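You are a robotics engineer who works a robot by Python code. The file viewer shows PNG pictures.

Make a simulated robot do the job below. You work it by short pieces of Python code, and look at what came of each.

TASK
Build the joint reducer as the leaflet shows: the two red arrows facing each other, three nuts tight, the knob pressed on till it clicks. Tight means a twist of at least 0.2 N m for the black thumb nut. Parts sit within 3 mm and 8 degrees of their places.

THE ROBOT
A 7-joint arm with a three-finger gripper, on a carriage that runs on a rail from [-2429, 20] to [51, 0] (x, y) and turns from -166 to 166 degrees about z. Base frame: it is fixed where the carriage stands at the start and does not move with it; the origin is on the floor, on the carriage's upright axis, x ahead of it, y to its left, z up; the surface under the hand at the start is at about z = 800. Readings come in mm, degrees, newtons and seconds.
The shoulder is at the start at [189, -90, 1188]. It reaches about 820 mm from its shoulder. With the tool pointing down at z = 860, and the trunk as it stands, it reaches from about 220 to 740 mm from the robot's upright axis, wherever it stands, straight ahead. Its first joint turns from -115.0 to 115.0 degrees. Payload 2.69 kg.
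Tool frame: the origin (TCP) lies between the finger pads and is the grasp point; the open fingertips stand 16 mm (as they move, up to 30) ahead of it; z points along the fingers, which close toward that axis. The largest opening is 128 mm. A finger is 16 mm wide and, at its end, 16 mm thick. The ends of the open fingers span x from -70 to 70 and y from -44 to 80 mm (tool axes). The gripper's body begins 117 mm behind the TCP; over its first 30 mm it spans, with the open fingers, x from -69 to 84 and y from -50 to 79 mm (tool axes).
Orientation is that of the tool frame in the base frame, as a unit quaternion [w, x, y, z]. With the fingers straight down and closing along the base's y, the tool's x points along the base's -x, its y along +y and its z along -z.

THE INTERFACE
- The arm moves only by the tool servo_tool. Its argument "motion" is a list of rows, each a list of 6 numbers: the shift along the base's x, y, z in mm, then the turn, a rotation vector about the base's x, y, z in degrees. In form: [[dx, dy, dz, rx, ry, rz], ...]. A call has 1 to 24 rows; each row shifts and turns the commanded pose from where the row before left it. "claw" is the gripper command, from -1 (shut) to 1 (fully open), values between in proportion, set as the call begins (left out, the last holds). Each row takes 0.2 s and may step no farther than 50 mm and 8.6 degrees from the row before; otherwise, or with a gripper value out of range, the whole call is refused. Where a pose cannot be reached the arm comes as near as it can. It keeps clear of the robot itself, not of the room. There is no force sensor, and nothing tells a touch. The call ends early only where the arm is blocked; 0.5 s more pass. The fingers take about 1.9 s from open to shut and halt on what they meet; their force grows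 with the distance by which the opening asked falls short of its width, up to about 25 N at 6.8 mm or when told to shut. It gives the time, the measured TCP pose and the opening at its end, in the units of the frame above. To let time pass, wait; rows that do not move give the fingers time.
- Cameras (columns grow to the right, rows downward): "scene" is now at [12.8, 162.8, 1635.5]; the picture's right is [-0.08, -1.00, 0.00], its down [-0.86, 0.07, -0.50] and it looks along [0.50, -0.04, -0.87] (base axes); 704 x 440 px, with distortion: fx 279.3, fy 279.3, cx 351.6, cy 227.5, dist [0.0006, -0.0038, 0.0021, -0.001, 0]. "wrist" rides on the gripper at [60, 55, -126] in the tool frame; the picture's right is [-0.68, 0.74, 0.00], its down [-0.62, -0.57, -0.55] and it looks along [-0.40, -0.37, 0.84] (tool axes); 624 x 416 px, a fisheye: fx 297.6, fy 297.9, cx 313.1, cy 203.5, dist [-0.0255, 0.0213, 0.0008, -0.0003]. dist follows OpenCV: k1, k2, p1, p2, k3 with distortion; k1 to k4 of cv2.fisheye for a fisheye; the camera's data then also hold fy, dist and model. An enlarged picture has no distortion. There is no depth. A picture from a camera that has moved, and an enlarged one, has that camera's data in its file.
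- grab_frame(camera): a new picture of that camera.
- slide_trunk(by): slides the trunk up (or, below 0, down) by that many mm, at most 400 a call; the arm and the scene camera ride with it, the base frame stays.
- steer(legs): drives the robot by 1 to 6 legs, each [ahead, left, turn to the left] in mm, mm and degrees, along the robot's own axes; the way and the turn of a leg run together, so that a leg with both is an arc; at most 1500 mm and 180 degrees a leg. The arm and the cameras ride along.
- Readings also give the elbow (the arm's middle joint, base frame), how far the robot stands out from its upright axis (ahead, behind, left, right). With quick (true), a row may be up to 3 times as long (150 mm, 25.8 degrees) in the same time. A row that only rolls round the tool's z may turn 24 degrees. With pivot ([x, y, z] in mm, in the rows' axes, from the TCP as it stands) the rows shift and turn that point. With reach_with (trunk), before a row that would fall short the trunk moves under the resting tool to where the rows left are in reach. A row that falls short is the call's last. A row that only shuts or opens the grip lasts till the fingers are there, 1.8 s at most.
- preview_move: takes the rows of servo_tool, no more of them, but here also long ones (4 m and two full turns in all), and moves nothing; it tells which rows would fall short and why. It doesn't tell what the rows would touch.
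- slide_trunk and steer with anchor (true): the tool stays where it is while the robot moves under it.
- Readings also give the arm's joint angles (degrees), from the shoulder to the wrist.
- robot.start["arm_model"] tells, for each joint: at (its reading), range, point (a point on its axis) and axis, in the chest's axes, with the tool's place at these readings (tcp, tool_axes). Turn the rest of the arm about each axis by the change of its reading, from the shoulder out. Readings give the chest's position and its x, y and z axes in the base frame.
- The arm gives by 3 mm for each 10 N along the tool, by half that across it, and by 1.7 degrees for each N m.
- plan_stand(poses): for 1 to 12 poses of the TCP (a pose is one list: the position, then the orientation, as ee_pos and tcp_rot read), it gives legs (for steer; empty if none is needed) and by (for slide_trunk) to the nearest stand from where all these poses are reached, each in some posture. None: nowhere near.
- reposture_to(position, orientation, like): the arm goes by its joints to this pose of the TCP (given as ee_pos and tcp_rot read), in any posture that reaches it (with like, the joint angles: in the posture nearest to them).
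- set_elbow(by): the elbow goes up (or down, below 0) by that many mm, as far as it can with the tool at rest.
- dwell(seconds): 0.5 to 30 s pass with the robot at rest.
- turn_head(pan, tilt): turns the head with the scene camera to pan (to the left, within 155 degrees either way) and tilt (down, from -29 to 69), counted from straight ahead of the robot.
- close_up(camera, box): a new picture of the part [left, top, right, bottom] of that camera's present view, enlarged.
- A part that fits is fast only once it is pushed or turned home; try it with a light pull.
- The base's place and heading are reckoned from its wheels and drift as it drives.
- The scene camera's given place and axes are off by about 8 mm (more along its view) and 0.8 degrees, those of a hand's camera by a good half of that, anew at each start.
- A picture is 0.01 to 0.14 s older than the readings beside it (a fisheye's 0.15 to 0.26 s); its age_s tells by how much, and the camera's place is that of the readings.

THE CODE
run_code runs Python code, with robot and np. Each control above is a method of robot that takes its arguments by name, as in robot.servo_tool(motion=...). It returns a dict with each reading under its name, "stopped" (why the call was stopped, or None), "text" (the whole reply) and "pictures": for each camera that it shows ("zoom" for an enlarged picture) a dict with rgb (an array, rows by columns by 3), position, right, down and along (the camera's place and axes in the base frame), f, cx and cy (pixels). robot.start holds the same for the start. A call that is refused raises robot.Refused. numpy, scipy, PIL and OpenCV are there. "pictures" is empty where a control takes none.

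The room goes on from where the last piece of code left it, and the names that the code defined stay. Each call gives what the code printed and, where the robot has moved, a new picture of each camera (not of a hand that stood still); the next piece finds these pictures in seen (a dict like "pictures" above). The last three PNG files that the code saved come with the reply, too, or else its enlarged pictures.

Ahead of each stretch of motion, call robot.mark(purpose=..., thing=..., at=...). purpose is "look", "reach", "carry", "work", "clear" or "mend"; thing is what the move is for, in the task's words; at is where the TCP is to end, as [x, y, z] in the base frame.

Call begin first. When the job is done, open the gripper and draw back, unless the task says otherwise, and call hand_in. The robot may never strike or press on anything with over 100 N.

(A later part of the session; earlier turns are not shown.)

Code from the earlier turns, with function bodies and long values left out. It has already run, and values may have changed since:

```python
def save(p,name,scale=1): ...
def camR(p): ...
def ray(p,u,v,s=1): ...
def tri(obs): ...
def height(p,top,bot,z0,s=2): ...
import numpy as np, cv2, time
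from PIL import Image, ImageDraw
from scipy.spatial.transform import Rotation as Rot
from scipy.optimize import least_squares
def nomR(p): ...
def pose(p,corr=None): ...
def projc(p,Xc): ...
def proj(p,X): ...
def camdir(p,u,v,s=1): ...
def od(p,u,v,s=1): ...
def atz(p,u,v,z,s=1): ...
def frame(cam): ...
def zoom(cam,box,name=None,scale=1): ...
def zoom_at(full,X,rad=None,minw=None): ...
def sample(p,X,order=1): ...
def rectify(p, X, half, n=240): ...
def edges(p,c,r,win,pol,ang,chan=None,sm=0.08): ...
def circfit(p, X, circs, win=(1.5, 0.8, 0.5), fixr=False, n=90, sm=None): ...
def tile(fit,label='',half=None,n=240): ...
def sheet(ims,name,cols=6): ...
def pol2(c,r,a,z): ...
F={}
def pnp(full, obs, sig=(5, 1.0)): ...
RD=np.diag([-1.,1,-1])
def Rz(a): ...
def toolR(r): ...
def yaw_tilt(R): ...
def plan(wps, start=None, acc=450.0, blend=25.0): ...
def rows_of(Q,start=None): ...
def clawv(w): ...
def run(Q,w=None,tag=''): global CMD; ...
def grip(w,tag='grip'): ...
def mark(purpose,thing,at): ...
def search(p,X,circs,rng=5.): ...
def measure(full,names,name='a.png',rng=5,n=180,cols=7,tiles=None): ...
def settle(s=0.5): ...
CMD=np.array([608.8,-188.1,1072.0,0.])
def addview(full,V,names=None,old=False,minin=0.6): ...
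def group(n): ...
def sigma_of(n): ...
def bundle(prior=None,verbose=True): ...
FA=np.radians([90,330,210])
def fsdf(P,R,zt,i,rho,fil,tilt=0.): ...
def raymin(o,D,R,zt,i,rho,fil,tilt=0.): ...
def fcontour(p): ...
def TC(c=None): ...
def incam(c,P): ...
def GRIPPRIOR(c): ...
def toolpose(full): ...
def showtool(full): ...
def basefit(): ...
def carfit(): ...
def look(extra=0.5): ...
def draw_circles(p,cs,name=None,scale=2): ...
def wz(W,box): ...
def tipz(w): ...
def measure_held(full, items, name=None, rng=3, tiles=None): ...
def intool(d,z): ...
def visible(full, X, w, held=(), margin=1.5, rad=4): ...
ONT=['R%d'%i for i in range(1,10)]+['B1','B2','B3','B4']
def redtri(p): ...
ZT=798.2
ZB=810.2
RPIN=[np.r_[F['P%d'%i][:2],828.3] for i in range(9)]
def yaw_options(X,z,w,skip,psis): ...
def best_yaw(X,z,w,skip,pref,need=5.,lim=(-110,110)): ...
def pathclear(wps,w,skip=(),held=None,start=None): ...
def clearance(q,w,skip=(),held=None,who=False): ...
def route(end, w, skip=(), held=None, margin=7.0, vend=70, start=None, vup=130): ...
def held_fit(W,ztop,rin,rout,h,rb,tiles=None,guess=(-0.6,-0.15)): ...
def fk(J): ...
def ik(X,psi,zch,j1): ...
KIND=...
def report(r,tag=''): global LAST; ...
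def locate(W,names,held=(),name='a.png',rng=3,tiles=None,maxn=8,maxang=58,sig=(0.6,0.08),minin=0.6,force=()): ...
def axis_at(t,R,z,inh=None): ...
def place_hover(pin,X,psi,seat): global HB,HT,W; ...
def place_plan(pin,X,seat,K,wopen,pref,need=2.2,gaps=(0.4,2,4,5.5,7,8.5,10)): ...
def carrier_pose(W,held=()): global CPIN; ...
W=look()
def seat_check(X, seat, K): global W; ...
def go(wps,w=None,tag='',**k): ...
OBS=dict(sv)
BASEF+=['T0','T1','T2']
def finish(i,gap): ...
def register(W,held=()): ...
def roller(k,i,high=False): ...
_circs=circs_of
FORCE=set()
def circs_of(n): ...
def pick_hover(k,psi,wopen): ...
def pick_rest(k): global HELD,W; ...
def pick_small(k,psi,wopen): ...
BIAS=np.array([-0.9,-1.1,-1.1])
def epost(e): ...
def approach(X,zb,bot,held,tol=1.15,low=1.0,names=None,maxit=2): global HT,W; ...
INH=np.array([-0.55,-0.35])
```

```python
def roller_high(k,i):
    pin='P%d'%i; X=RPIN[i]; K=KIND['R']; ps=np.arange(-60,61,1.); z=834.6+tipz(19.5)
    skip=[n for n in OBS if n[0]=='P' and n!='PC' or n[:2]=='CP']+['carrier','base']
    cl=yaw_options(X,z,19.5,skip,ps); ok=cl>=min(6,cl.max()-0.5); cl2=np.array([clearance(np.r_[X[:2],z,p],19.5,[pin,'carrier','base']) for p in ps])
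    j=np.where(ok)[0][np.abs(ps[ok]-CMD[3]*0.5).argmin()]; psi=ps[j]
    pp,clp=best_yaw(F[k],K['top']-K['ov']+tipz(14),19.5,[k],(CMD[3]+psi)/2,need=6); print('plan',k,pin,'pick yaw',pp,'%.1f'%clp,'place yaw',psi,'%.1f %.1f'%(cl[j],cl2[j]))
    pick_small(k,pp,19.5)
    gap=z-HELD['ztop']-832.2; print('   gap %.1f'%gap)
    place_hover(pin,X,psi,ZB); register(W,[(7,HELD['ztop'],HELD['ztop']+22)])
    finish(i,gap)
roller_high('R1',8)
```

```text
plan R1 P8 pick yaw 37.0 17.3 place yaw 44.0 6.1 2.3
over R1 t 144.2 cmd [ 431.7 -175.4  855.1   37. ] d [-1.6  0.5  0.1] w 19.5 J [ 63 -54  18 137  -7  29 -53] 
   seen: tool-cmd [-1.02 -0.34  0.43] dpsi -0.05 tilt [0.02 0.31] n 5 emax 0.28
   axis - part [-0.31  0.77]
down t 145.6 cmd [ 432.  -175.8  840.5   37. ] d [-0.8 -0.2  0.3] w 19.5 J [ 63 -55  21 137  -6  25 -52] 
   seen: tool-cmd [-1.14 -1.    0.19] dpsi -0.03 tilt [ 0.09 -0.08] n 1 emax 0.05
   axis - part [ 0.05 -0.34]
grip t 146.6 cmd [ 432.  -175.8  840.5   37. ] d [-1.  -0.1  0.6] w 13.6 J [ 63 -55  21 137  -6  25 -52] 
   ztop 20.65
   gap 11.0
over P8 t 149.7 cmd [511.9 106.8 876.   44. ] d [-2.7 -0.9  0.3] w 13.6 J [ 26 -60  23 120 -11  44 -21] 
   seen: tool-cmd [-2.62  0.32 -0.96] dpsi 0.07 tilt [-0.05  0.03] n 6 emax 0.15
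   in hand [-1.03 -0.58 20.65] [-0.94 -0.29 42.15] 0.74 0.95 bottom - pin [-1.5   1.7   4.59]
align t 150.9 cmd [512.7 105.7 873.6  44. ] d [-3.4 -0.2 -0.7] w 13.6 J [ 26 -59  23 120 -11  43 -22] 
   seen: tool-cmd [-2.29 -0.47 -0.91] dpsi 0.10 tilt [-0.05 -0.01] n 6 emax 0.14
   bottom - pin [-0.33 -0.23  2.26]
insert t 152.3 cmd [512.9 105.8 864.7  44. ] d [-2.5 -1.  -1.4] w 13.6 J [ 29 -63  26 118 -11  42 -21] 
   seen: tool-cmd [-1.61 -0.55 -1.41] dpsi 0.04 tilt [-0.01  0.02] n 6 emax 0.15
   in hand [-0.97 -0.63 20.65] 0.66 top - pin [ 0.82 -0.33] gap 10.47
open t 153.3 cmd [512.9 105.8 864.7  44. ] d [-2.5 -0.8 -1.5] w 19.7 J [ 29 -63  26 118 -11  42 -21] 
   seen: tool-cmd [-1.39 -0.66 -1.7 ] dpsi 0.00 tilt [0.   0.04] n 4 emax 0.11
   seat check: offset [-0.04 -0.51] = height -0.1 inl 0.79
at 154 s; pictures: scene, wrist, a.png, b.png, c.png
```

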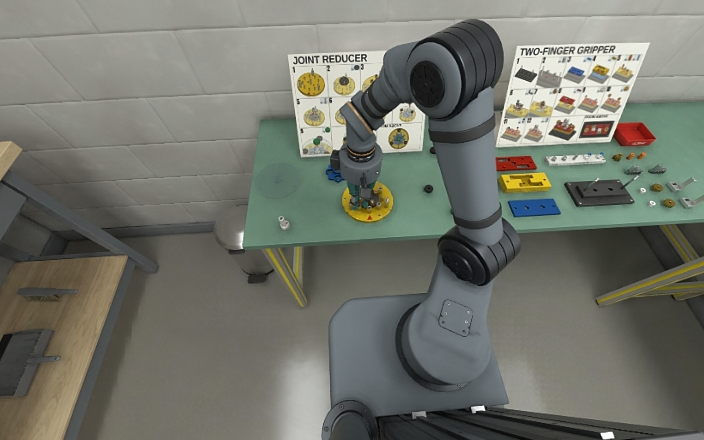

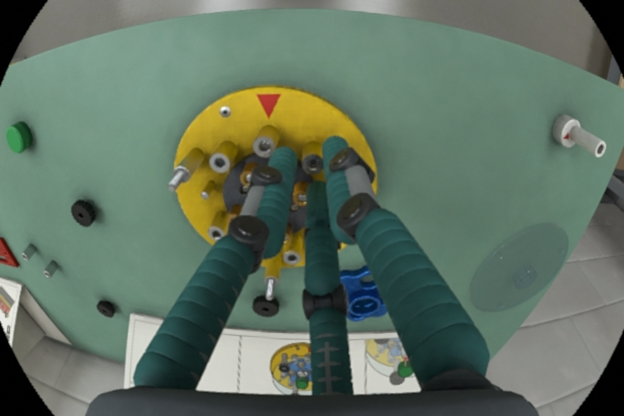

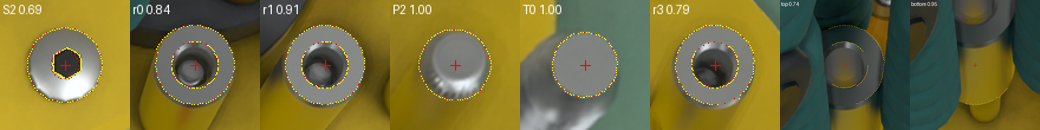

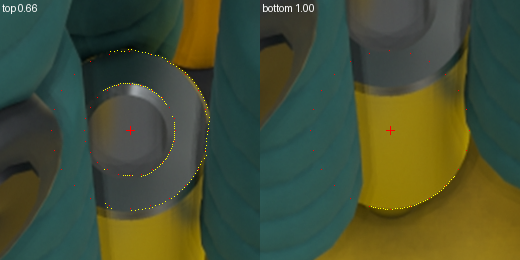

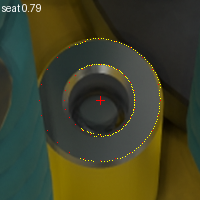

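```python
INH=np.array([-0.65,-0.45])
roller_high('R2',4); roller_high('R3',2)
```

```text
plan R2 P4 pick yaw 30.0 10.0 place yaw 16.0 6.0 2.4
over R2 t 157.1 cmd [ 671.1 -244.3  855.1   30. ] d [ 0.  -2.4 -1.7] w 19.7 J [ 40 -21  51  68 -20  71 -68] 
   seen: tool-cmd [ 0.88 -2.73 -1.81] dpsi 0.15 tilt [-0.07 -0.08] n 2 emax 0.13
   axis - part [ 1.83 -1.67]
down t 158.4 cmd [ 670.  -243.3  842.8   30. ] d [ 0.2 -1.9 -0.5] w 19.7 J [ 40 -22  52  70 -19  68 -67] 
   seen: tool-cmd [ 0.59 -2.02  0.31] dpsi 0.24 tilt [-0.16 -0.07] n 2 emax 0.19
   axis - part [0.4  0.05]
grip t 159.7 cmd [ 670.  -243.3  842.8   30. ] d [ 0.2 -2.  -0.1] w 13.2 J [ 40 -22  52  70 -19  68 -67] 
   ztop 21.82
   gap 9.8
over P4 t 162.6 cmd [590.2  61.3 877.2  16. ] d [ 1.2 -1.6 -0.1] w 13.2 J [ 27 -47  31 104 -14  52  -9] 
   seen: tool-cmd [ 0.99 -0.97 -0.27] dpsi 0.02 tilt [ 0.2  -0.16] n 8 emax 0.06
   in hand [-0.34 -0.73 21.82] [-0.53 -0.31 43.32] 0.70 0.70 bottom - pin [1.85 0.38 5.28]
   landmark r6 [0.25 0.24]
   landmark r8 [-0.29 -0.08]
align t 163.8 cmd [589.1  60.9 874.1  16. ] d [-0.4 -1.4  0.5] w 13.2 J [ 27 -48  31 105 -13  51  -9] 
   seen: tool-cmd [-0.49 -0.54 -0.38] dpsi -0.04 tilt [ 0.18 -0.14] n 5 emax 0.07
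   bottom - pin [-0.74  0.47  2.09]
insert t 165.2 cmd [589.6  60.6 864.2  16. ] d [-0.2 -1.  -1.4] w 13.2 J [ 27 -48  32 106 -13  49  -8] 
   seen: tool-cmd [-0.8  -0.33 -0.98] dpsi -0.06 tilt [ 0.08 -0.22] n 6 emax 0.09
   in hand [-0.35 -0.76 21.82] 0.68 top - pin [-0.6  -0.24] gap 9.20
open t 166.3 cmd [589.6  60.6 864.2  16. ] d [-0.2 -1.  -1. ] w 19.9 J [ 27 -48  32 106 -13  49  -8] 
   seen: tool-cmd [-0.77 -0.31 -0.97] dpsi -0.06 tilt [ 0.08 -0.23] n 6 emax 0.08
   seat check: offset [-0.08 -0.32] = height 0.2 inl 0.76
plan R3 P2 pick yaw 29.0 102.3 place yaw 43.0 6.1 2.4
over R3 t 169.6 cmd [ 645.3 -278.1  855.1   29. ] d [-2.1 -2.  -3.3] w 19.9 J [ 43 -21  50  73 -18  68 -70] 
   seen: tool-cmd [ 0.42 -1.66 -2.56] dpsi -0.12 tilt [0.24 0.08] n 1 emax 0.02
   axis - part [ 1.27 -0.43]
down t 171.1 cmd [ 644.5 -277.9  843.5   29. ] d [ 0.2 -1.6 -2.6] w 19.9 J [ 43 -21  51  74 -18  66 -69] 
   seen: tool-cmd [ 0.15 -1.64 -1.69] dpsi -0.05 tilt [0.2  0.02] n 1 emax 0.01
   axis - part [ 0.3  -0.26]
grip t 172.3 cmd [ 644.5 -277.9  843.5   29. ] d [ 0.2 -1.6 -2.4] w 13.1 J [ 43 -21  51  74 -18  66 -69] 
   ztop 21.20
   gap 10.4
over P2 t 175.4 cmd [538.6  31.7 876.6  43. ] d [ 0.1 -1.2 -1. ] w 9.8 J [ 35 -57  25 116 -12  46 -33] 
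   seen: tool-cmd [ 0.72 -0.81 -0.69] dpsi 0.08 tilt [0.02 0.02] n 6 emax 0.14
   in hand [-0.78 -0.24 21.2 ] [-1.57 -0.3  42.7 ] 0.67 0.45 bottom - pin [2.18 1.05 4.86]
Traceback (most recent call last):
  File "code53", line 3, in <module>
    roller_high('R2',4); roller_high('R3',2)
                         ~~~~~~~~~~~^^^^^^^^
  File "code52", line 10, in roller_high
    place_hover(pin,X,psi,ZB); register(W,[(7,HELD['ztop'],HELD['ztop']+22)])
    ~~~~~~~~~~~^^^^^^^^^^^^^^
AssertionError: in hand
at 176 s; pictures: scene, wrist, b.png, c.png, a.png
```

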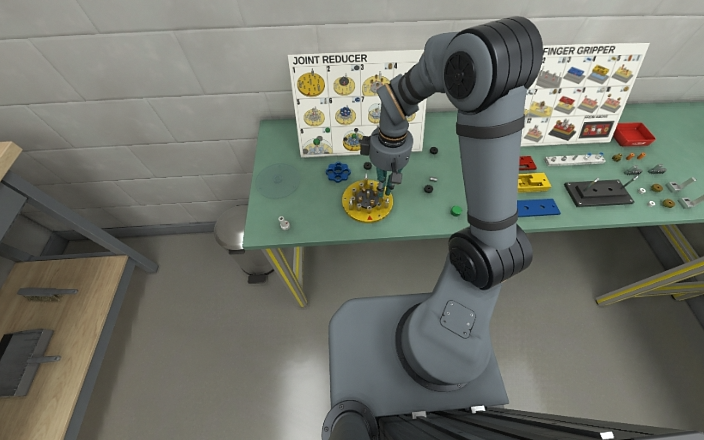

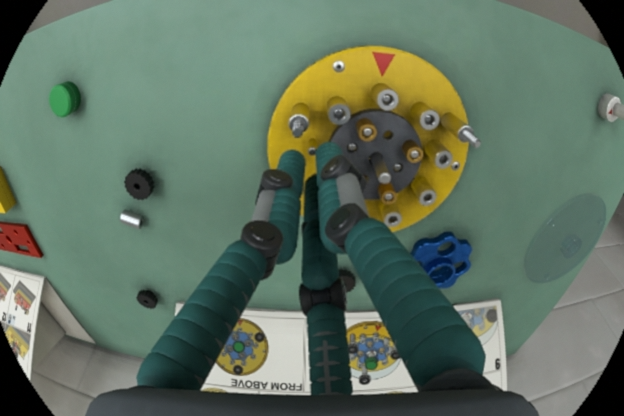

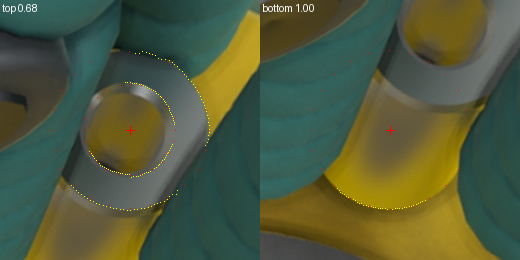

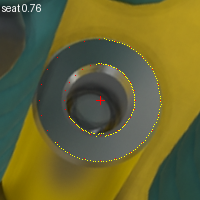

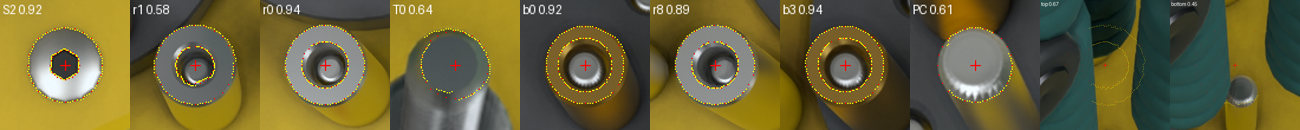

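```python
W=look(1.5); t,ps,R=locate(W,ONT+BASEF,name=None); WL=W
pw=wz(W,[100,160,175,240]); save(pw,'a.png',1.5)
S=frame('scene'); S['w']=0
ps_=wz(S,[410,160,470,200]); save(ps_,'b.png',2)
print(atz(W,131,218,805),atz(S,433,179,805))
```

```text
seen: tool-cmd [ 0.78 -0.83 -0.67] dpsi 0.08 tilt [0.02 0.01] n 6 emax 0.14
[ 613.   -147.31  805.  ] [ 615.94 -145.94  805.  ]
at 177 s; pictures: scene, wrist, a.png, b.png
```

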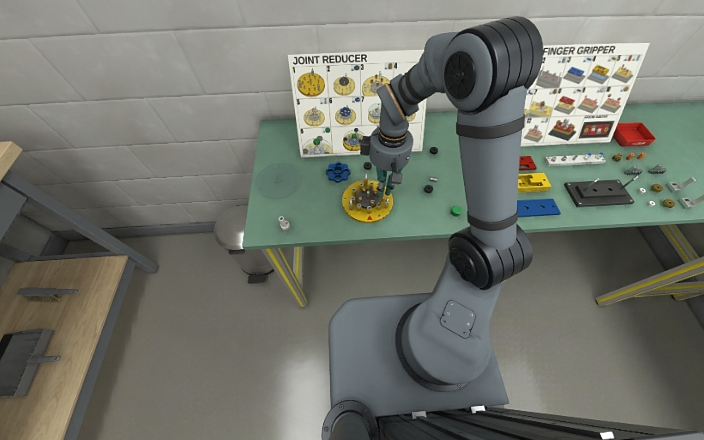

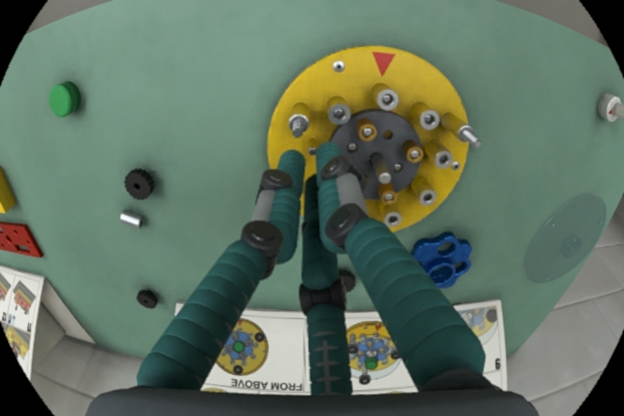

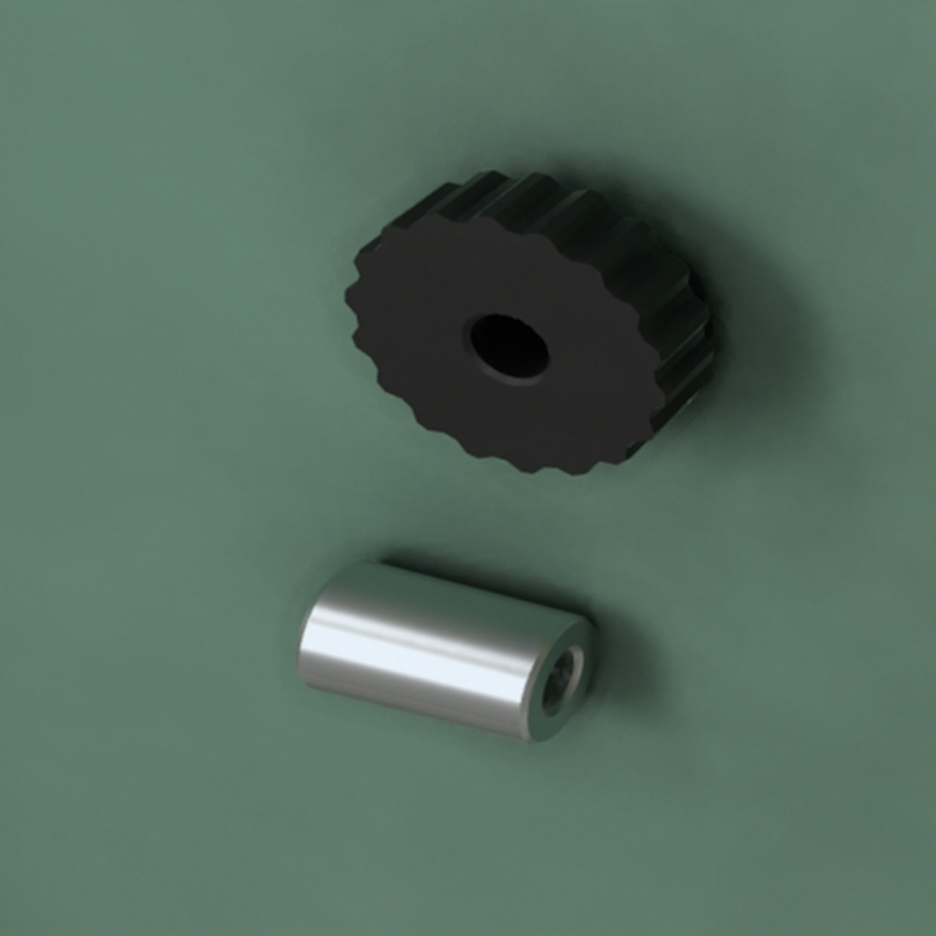

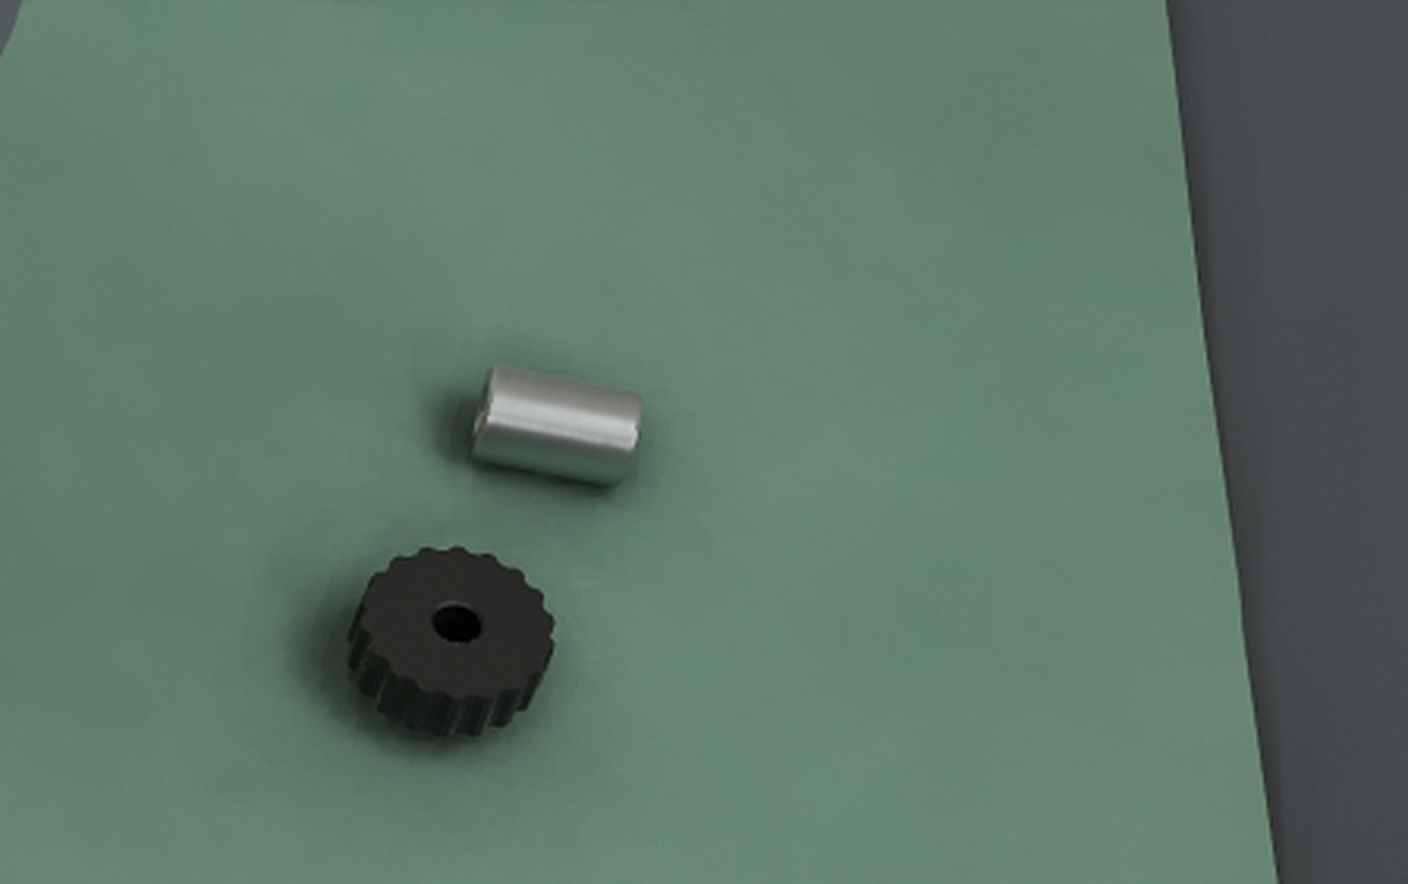

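```python
A=atz(pw,562,680,805.2,1.5); B=atz(pw,337,620,805.2,1.5); print(A,B,np.linalg.norm(A-B),np.degrees(np.arctan2(*(A-B)[1::-1])))
print('N1 now',atz(pw,509,347,F['N1'][2],1.5),'before',F['N1'])
Vs=measure(S,['S1','S2','r0','r8','r7','b0','b3','SH'],None,rng=3); ns=[k for k in Vs if Vs[k]['inl']>0.7]; S['pose'],q,e=pnp(S,[(F[k],Vs[k]['d']) for k in ns],sig=(0.5,0.03)); print(q,e)
ps_['pose']=S['pose']; print(atz(ps_,484,413,805.2,2),atz(ps_,628,440,805.2,2))
for n,uv,z in [('red',(495,164),805),('yellow',(500,183),820),('blue',(509,208),805),('leaflet2 bl',(484,147),800),('leaflet1 br',(422,152),800)]: print(n,atz(S,*uv,z))
def tiltR(az,th):
    # third finger (+y of the tool) toward azimuth az, then tipped up by th
    u=np.array([np.cos(np.radians(az)),np.sin(np.radians(az)),0]); return Rot.from_rotvec(np.radians(th)*np.cross(u,[0,0,1.])).as_matrix()@Rz(az-90)@RD
def rows6(poses,p0,R0):
    rows=[]
    for p,R in poses:
        rows.append([float(v) for v in np.r_[p-p0,np.degrees(Rot.from_matrix(R@R0.T).as_rotvec())]]); p0,R0=p,R
    return rows
PIN_T=np.array([0,-8.66,23.0])
R0=Rz(CMD[3])@RD
for P,az in [((660,-280),-10),((660,-280),-30),((640,-250),20),((680,-250),0),((620,-220),40),((640,-290),-60)]:
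    R1=tiltR(az,72); tcp=np.r_[P,815.5]-R1@PIN_T
    rows=rows6([(np.array([613,-140,860.]),tiltR(80,0)),(np.r_[tcp[:2],860],tiltR((80+az)/2,36)),(tcp,R1)],CMD[:3],R0)
    print(P,az,robot.preview_move(motion=rows)['text'][:330])
```

```text
[ 617.81 -135.86  805.2 ] [ 610.27 -156.36  805.2 ] 21.846117901635342 69.80359949457558
N1 now [ 573.22 -120.9   812.88] before [ 573.55 -120.95  812.88]
[ 0.    0.04  0.02 -0.01 -0.    0.01] [0.08 0.03 0.23 0.25 0.14 0.25 0.17 0.11]
[ 617.85 -136.5   805.2 ] [ 611.2  -156.58  805.2 ]
red [ 664.7  -369.13  805.  ]
yellow [ 572.31 -347.03  820.  ]
blue [ 486.83 -352.3   805.  ]
leaflet2 bl [ 750.31 -360.66  800.  ]
leaflet1 br [ 742.22 -136.53  800.  ]
(660, -280) -10 every row is in reach
(660, -280) -30 every row is in reach
(640, -250) 20 every row is in reach
(680, -250) 0 every row is in reach
(620, -220) 40 every row is in reach
(640, -290) -60 would fall short: row 3 (row 3: joint 5 at its end (1 is at the shoulder); short by 6.0 mm and 16.0 degrees; another posture of the arm reaches the last pose; with reach_with the robot looks for a place from which the rows are in reach)
at 177 s; pictures: scene, wrist, 1256_zoom.png, 1257_zoom.png, 1258_zoom.png
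```

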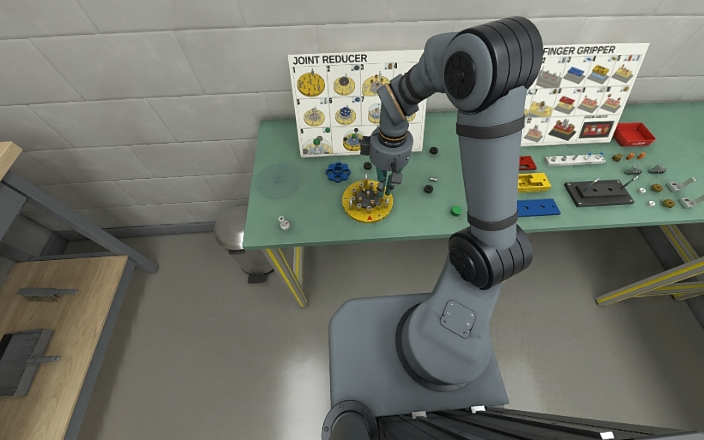

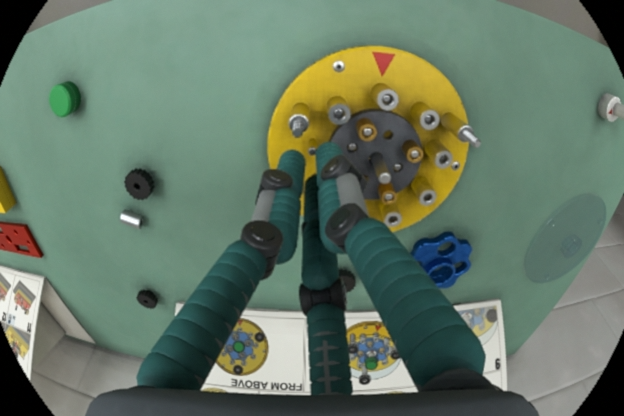

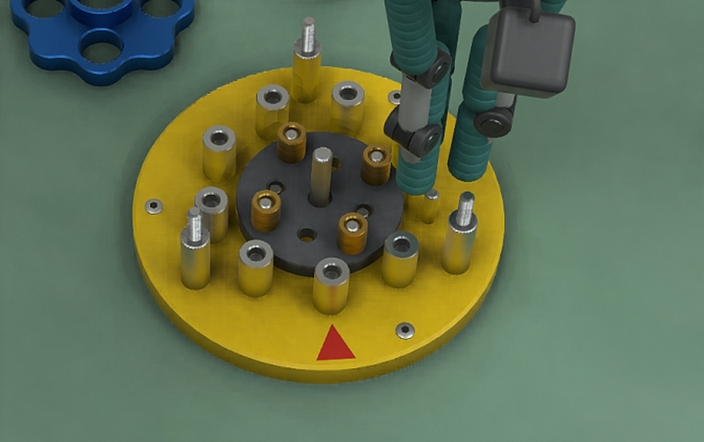

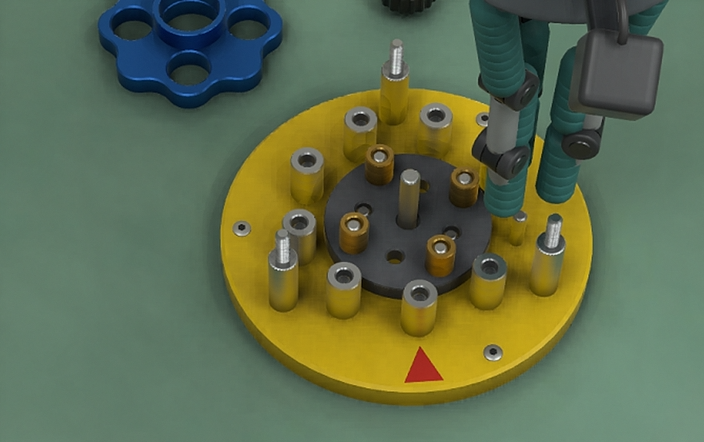

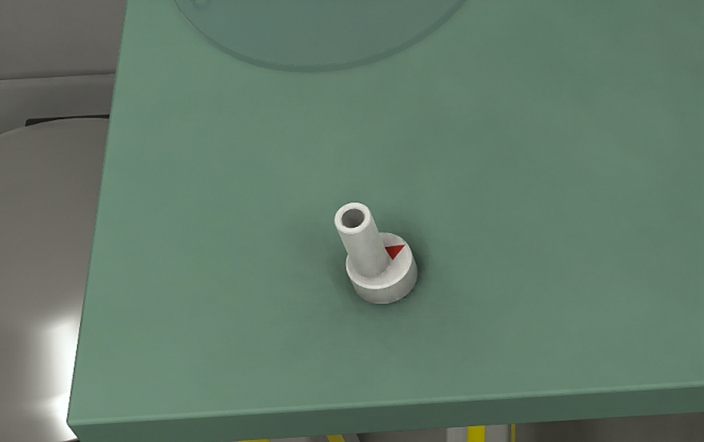

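```python
A=np.array([617.8,-136.1,805.2]); B=np.array([610.6,-156.4,805.2]); u=(A-B)/np.linalg.norm(A-B); az=np.degrees(np.arctan2(u[1],u[0])); psi=az-90
ax=A-6*u+8.66*u; off=(Rz(psi)@RD@np.r_[INH,0])[:2]
OBS['R3']=(614.2,-146.2,13,812.2)
end=np.r_[ax[:2]-off-BIAS[:2],849.5,psi]
R1=tiltR(40,75); tcp=np.array([650,-160,815.5])-R1@PIN_T
print(robot.preview_move(motion=rows6([(end[:3],Rz(psi)@RD),(np.r_[tcp[:2],850],R1),(tcp,R1)],CMD[:3],Rz(CMD[3])@RD))['text'])
wps=route(end,30,vend=70); print(np.array([w[:4] for w in wps]))
mark('mend','steel roller',[ax[0],ax[1],828.5])
go(wps,w=30,tag='over fallen')
W=look(); t,ps,R=locate(W,ONT+BASEF+['N1'],maxang=62,name='c.png')
p=wz(W,[270,120,360,210])
im=draw_circles(p,[]); d=ImageDraw.Draw(im); n=np.cross(u,[0,0,1.])
for E in (A,B):
    for a in np.radians(np.arange(0,360,10)):
        q=(proj(p,E+7*(np.cos(a)*n+np.sin(a)*np.array([0,0,1])))[0]+.5)*2; d.ellipse((q[0]-1.5,q[1]-1.5,q[0]+1.5,q[1]+1.5),fill=(255,0,0))
im.resize((900,900)).save('a.png')
```

```text
every row is in reach
[[ 538.6    31.66  884.55   43.  ]
 [ 619.13 -131.85  859.5   -19.53]
 [ 619.13 -131.85  849.5   -19.53]]
over fallen t 179.9 cmd [ 619.1 -131.9  849.5  -19.5] d [-1.1 -1.5  0.5] w 29.7 J [ 39 -34  38  98 -13  51   1] 
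   seen: tool-cmd [-0.15 -0.44 -0.26] dpsi 0.03 tilt [0.19 0.01] n 1 emax 0.05
at 180 s; pictures: scene, wrist, c.png, a.png
```

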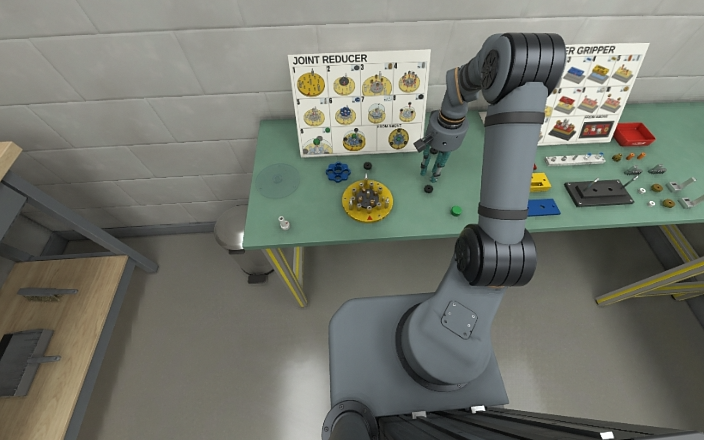

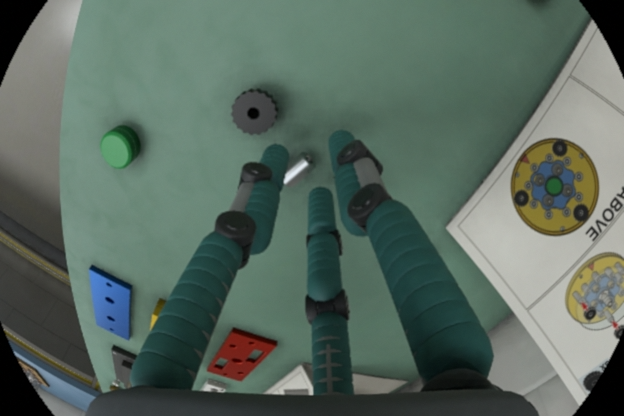

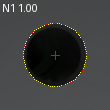

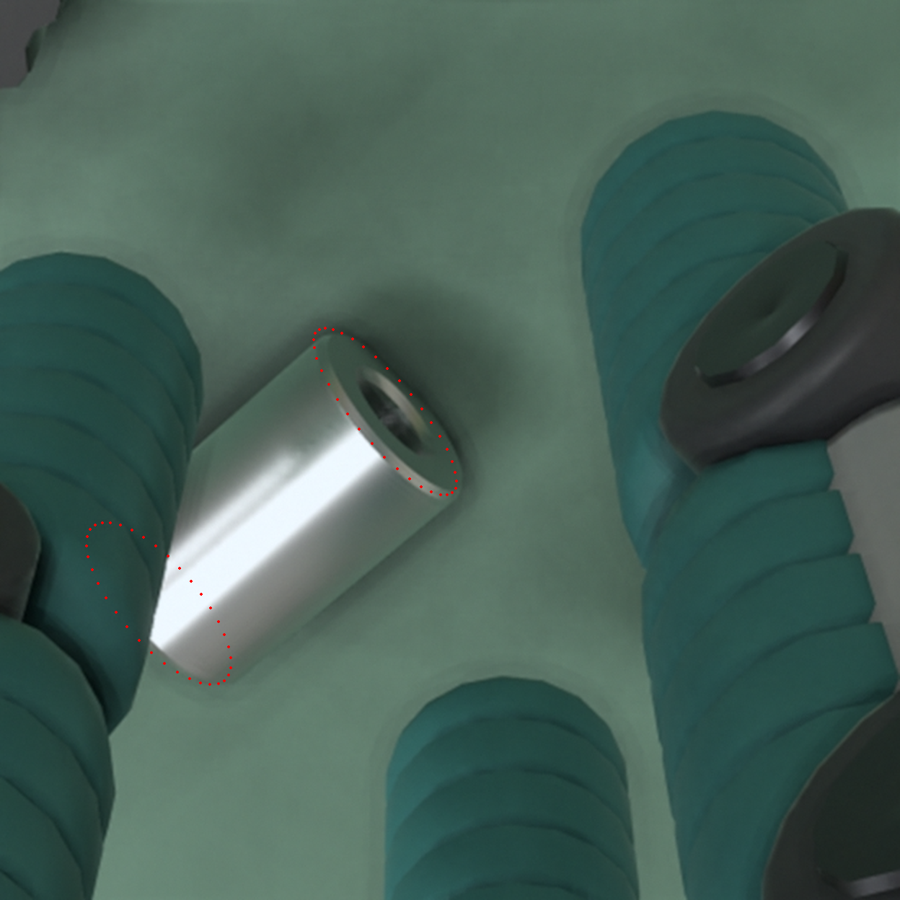

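```python
e=(t[:2]+off)-ax[:2]; print(e)
go([(CMD[0]-0.6*e[0],CMD[1]-0.6*e[1],828.8,psi,40)],tag='down')
W=look(); t,ps,R=locate(W,['N1'],name=None); print(t,W['ee'])
grip(11)
W=look(); t,ps,R=locate(W,['N1'],name=None); print(t,W['ee'],W['w'])
WP=W; pP=wz(W,[270,130,360,220]); Image.fromarray(pP['rgb']).resize((900,900),Image.LANCZOS).save('a.png')
```

```text
[0.75 0.66]
down t 181.5 cmd [ 618.7 -132.2  828.8  -19.5] d [-2.4 -0.3  1.6] w 29.7 J [ 39 -34  40  99 -12  47   2] 
   seen: tool-cmd [-0.6  -0.13  0.22] dpsi -0.05 tilt [ 0.1  -0.07] n 1 emax 0.03
[ 618.08 -132.38  829.02] [ 616.2 -132.5  830.3]
grip t 187.1 cmd [ 618.7 -132.2  828.8  -19.5] d [-1.3 -0.7  0.6] w 16.1 J [ 39 -34  40 100 -12  47   2] 
   seen: tool-cmd [-0.52 -0.04  0.04] dpsi -0.01 tilt [ 0.1  -0.08] n 1 emax 0.05
[ 618.16 -132.29  828.84] [ 617.4 -132.9  829.4] 16.1
at 188 s; pictures: scene, wrist, a.png
```

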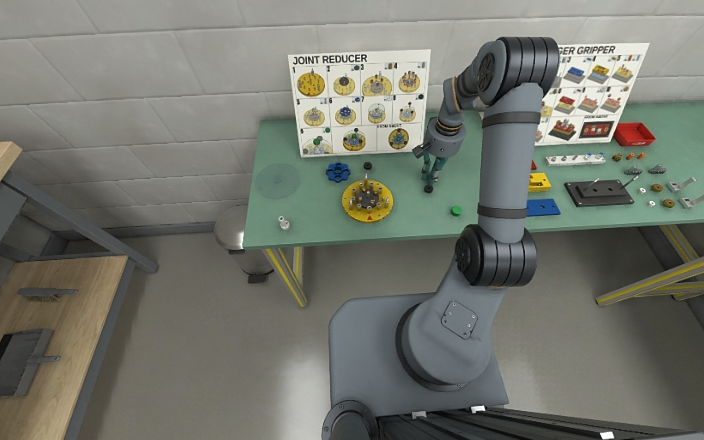

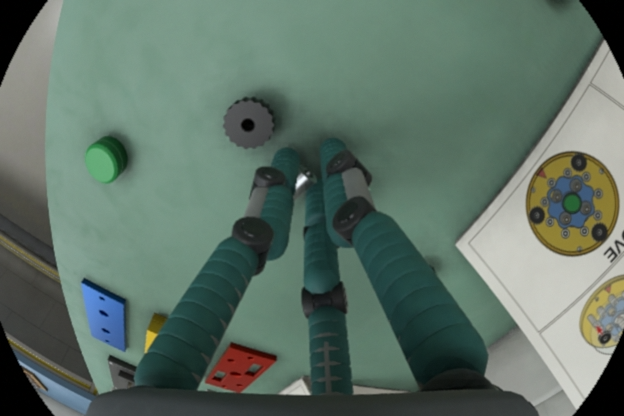

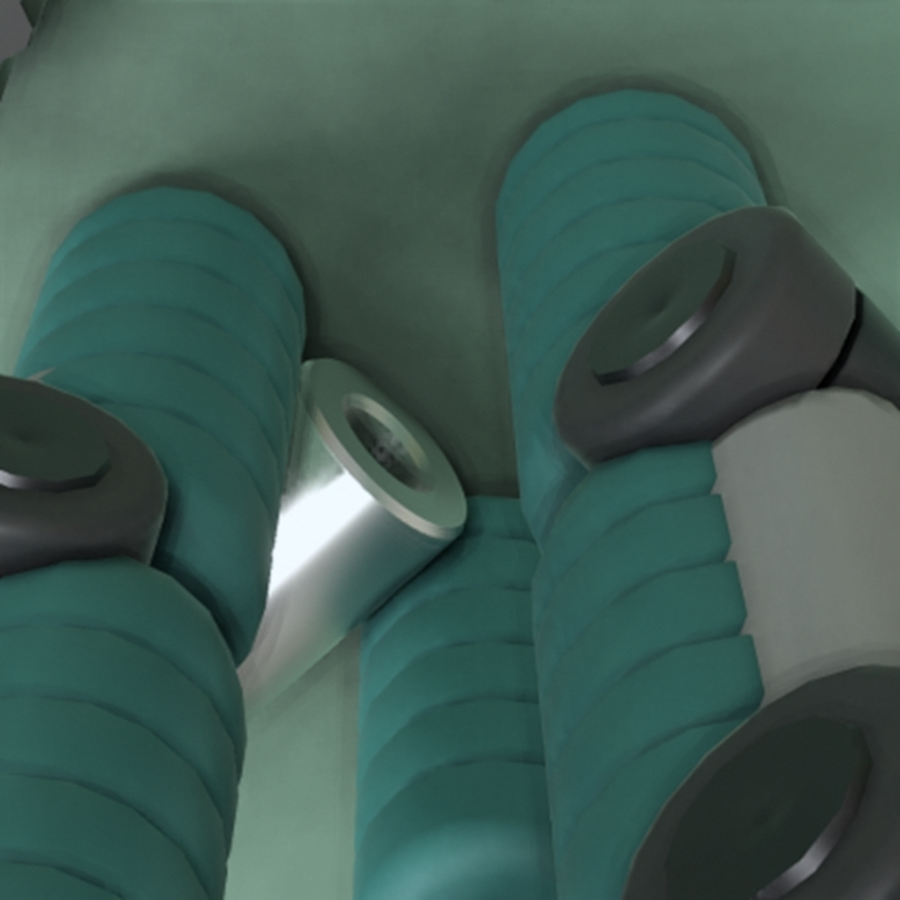

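```python
def cyl_pts(E,ax,r,n=72,a0=0,a1=360):
    n1=np.cross(ax,[0,0,1.]); n1/=np.linalg.norm(n1); n2=np.cross(n1,ax); a=np.radians(np.linspace(a0,a1,n,endpoint=False))
    return E+r*(np.cos(a)[:,None]*n1+np.sin(a)[:,None]*n2)
def projT(p,Pt):
    o,R=TC(); return projc(p,(np.atleast_2d(Pt)-o)@R)
sc=900/pP['rgb'].shape[1]
big=Image.fromarray(pP['rgb']).crop((190,230,350,420)).resize((960,1140),Image.LANCZOS)
def ax_of(q): return np.array([np.sin(np.radians(q[3]))*np.cos(np.radians(q[4])),np.cos(np.radians(q[3]))*np.cos(np.radians(q[4])),-np.sin(np.radians(q[4]))])
o_,R_=TC()
rim=[(318,365),(335,362),(365,374),(400,402),(432,440),(457,482),(465,510),(457,529),(440,531),(400,511),(362,476),(332,432),(316,392)]
side=[(440,550),(400,588),(360,625),(300,675),(260,708)]
def rayT(u,v): return R_@camdir(pP,u,v,sc)
def f(q):
    E=q[:3]; a=ax_of(q); r=[]
    for uv in rim:
        d=rayT(*uv); X=o_+d*((E-o_)@a)/(d@a); r.append((np.linalg.norm(X-E)-6.5)/0.25)
    for uv in side:
        n=np.cross(rayT(*uv),a); r.append((abs((E-o_)@n)/np.linalg.norm(n)-7)/0.15)
    return np.r_[r,(q[0]+0.6)/0.4,q[3]/3]
s=least_squares(f,[-0.6,-3,23,0,5]); qr=s.x; print(qr,np.abs(s.fun).max(),np.sqrt(np.diag(np.linalg.inv(s.jac.T@s.jac))))
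d=ImageDraw.Draw(big); a=ax_of(qr)
for E,r in ((qr[:3],6.5),(qr[:3],3.8),(qr[:3]-11*a,7),(qr[:3]-21.5*a,7)):
    for u_,v_ in (projT(pP,cyl_pts(E,a,r))+0.5-[190,230])*6: d.ellipse((u_-2,v_-2,u_+2,v_+2),fill=(255,0,0))
big.resize((720,855)).save('a.png')
```

```text
[-0.62 -3.68 24.37  2.36  1.44] 1.5001247410567469 [0.36 0.34 0.92 0.43 0.41]
at 188 s; pictures: a.png
```

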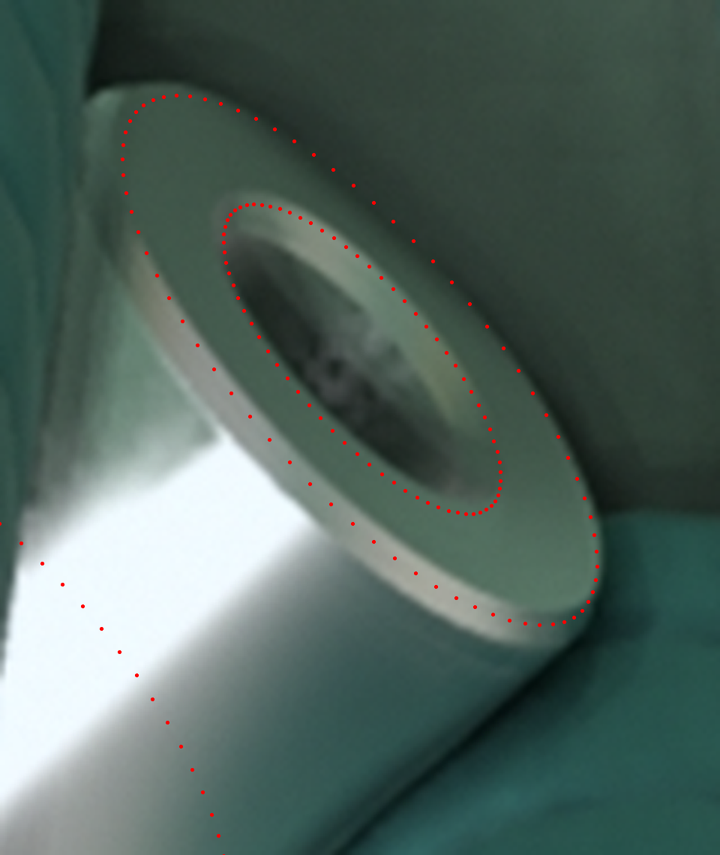

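```python
mark('mend','steel roller',[CMD[0],CMD[1],840])
go([(CMD[0],CMD[1],839,CMD[3],40)],tag='lift')
W=look(); p1=wz(W,[270,130,360,220]); W=look(1.5); p2=wz(W,[270,130,360,220]); print(W['w'])
sheet([Image.fromarray(p['rgb']).crop((150,200,400,520)).resize((400,512),Image.LANCZOS) for p in (pP,p1,p2)],'a.png')
```

```text
lift t 188.4 cmd [ 618.7 -132.2  839.   -19.5] d [-0.9 -0.2 -1.9] w 16.1 J [ 39 -34  39  99 -13  48   2] 
16.1
at 190 s; pictures: scene, wrist, a.png
```

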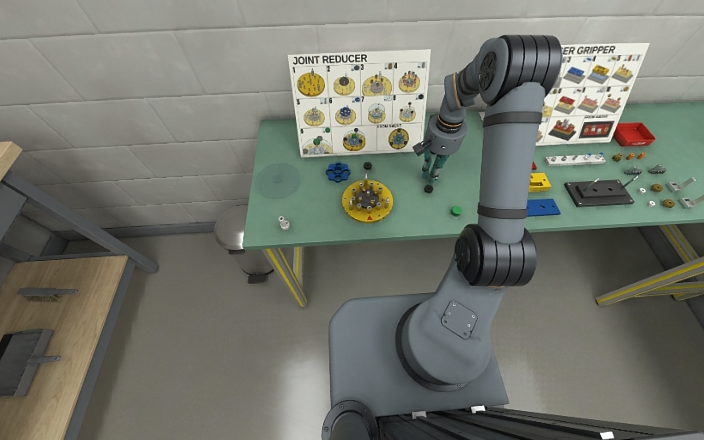

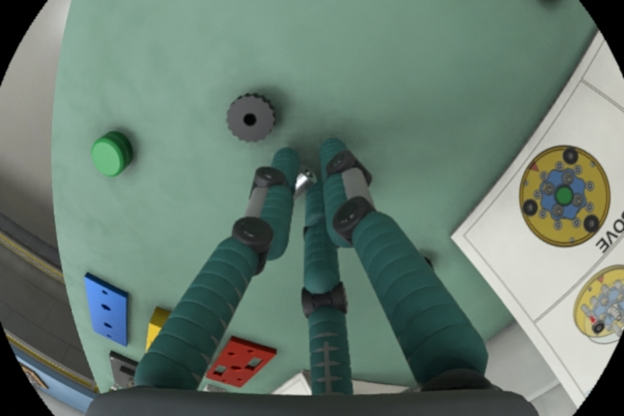

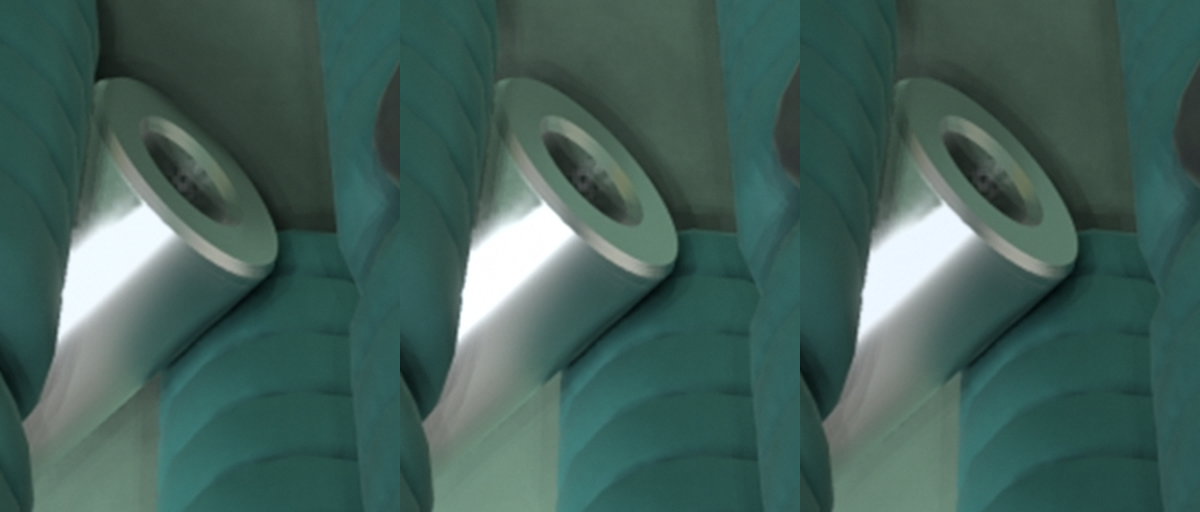

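```python
from scipy.spatial.transform import Slerp
def smooth(n): t=np.linspace(0,1,n+1)[1:]; return t*t*(3-2*t)*0.6+0.4*t
def run6(poses,w=None,tag=''):
    global CP,CR
    rows=rows6(poses,CP,CR); s=robot.preview_move(motion=rows)['text']
    if not s.startswith('every row'): print(s); raise RuntimeError('reach')
    r=robot.servo_tool(motion=rows,**({} if w is None else {'claw':clawv(w)})); CP,CR=poses[-1]
    global LAST; LAST=r
    print(tag,'t',r['time'],'cmd',CP,'d',np.array(r['ee_pos'])-CP,'drot',np.degrees(Rot.from_matrix(toolR(r)@CR.T).as_rotvec()),'w',r['gripper_width'],'J',r['joint angles'],'elbow',r['elbow'],r['stopped'])
    return r
CP=CMD[:3].copy(); CR=Rz(CMD[3])@RD
FOOT=np.array([-0.9,-25.7,24.0])     # centre of the roller's free end, tool frame
R1=tiltR(40,76); f0=CP+CR@FOOT; f1=np.array([648,-162,ZT+1.7+12])
sl=Slerp([0,1],Rot.from_matrix([CR,R1])); poses=[]
for s in smooth(16):
    Rs=sl(s).as_matrix(); fp=f0+(f1-f0)*s+np.array([0,0,14*np.sin(np.pi*s)]); poses.append((fp-Rs@FOOT,Rs))
def lowest(p,R):
    pts=[[50*np.cos(a),50*np.sin(a),-117] for a in np.radians(np.arange(0,360,10))]
    for a in FA:
        e=np.array([np.cos(a),np.sin(a),0]); n=np.array([-e[1],e[0],0])
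        pts+=[e*17.3+8*np.array([np.cos(b),np.sin(b),0])+[0,0,29] for b in np.radians(np.arange(0,360,30))]
        pts+=[e*32+sg*9*n+[0,0,-8] for sg in (1,-1)]+[e*34+sg*9*n+[0,0,-50] for sg in (1,-1)]
    return (p+np.array(pts)@R.T)[:,2].min()-ZT
print([round(lowest(*q),1) for q in poses], max(np.linalg.norm(r[3:]) for r in rows6(poses,CP,CR)))
mark('mend','steel roller',poses[-1][0])
r=run6(poses,tag='tipped')
W=look(); W['cmd']=np.r_[CP,0]; p3=wz(W,[270,130,360,220])
S=frame('scene'); pS=zoom_at(S,f1+[-20,-20,20],minw=80)
sheet([Image.fromarray(p3['rgb']).crop((150,200,400,520)).resize((345,442),Image.LANCZOS),Image.fromarray(pS['rgb'])],'a.png')
```

```text
[np.float64(13.3), np.float64(15.4), np.float64(17.9), np.float64(20.7), np.float64(23.6), np.float64(26.1), np.float64(28.1), np.float64(29.4), np.float64(29.8), np.float64(29.5), np.float64(28.4), np.float64(27.0), np.float64(25.3), np.float64(23.7), np.float64(22.3), np.float64(21.3)] 6.5588268727109
tipped t 193.9 cmd [ 634.35 -172.28  842.64] d [-1.15 -0.32 -1.74] drot [-0.22 -0.13  0.12] w 16.1 J [87.7, -56.2, 70.4, 97.3, 80.0, 86.0, -102.9] elbow [353.6, -305.6, 1128.5] None
at 194 s; pictures: scene, wrist, a.png
```

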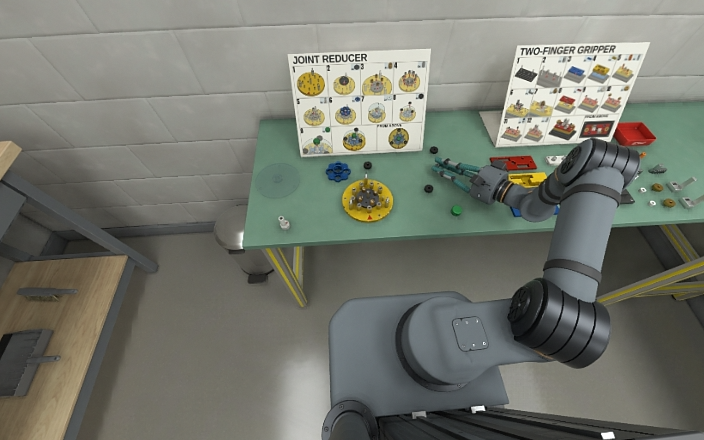

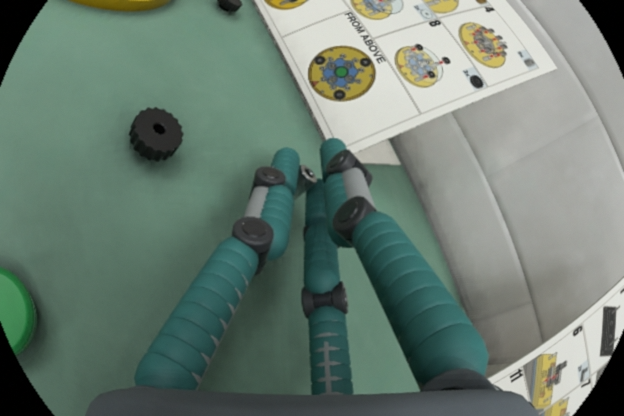

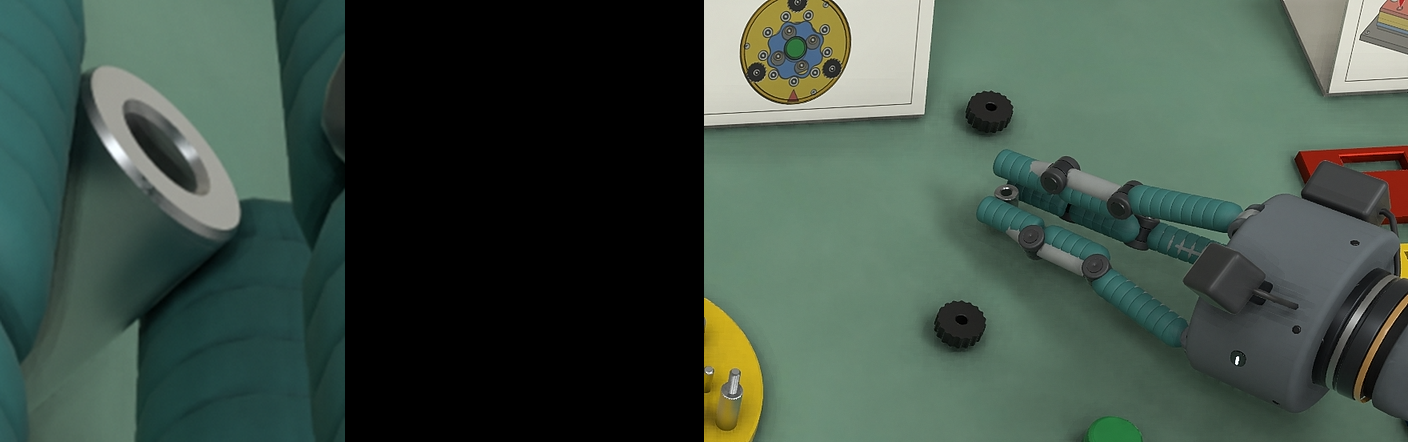

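```python
p0=CP.copy(); r=run6([(p0-[0,0,d],CR) for d in (2,6,9.5,11,11.8)],tag='set down')
W=look(); p4=wz(W,[270,130,360,220])
r=robot.servo_tool(motion=[[0.]*6],claw=clawv(28)); LAST=r; print(r['gripper_width'],r['ee_pos'])
W=look(1.0); p5=wz(W,[270,130,360,220])
S=frame('scene'); pS=zoom_at(S,f1,minw=50)
sheet([Image.fromarray(p['rgb']).resize((442,442),Image.LANCZOS) for p in (p4,p5)]+[Image.fromarray(pS['rgb']).crop((131,0,573,442))],'a.png')
```

```text
set down t 195.6 cmd [ 634.35 -172.28  830.84] d [-1.25  0.18  0.06] drot [-0.29 -0.1   0.15] w 16.1 J [87.4, -55.9, 72.2, 96.3, 80.2, 86.2, -103.8] elbow [358.1, -303.4, 1116.4] None
28.3 [635.1, -172.8, 828.9]
at 198 s; pictures: scene, wrist, a.png
```

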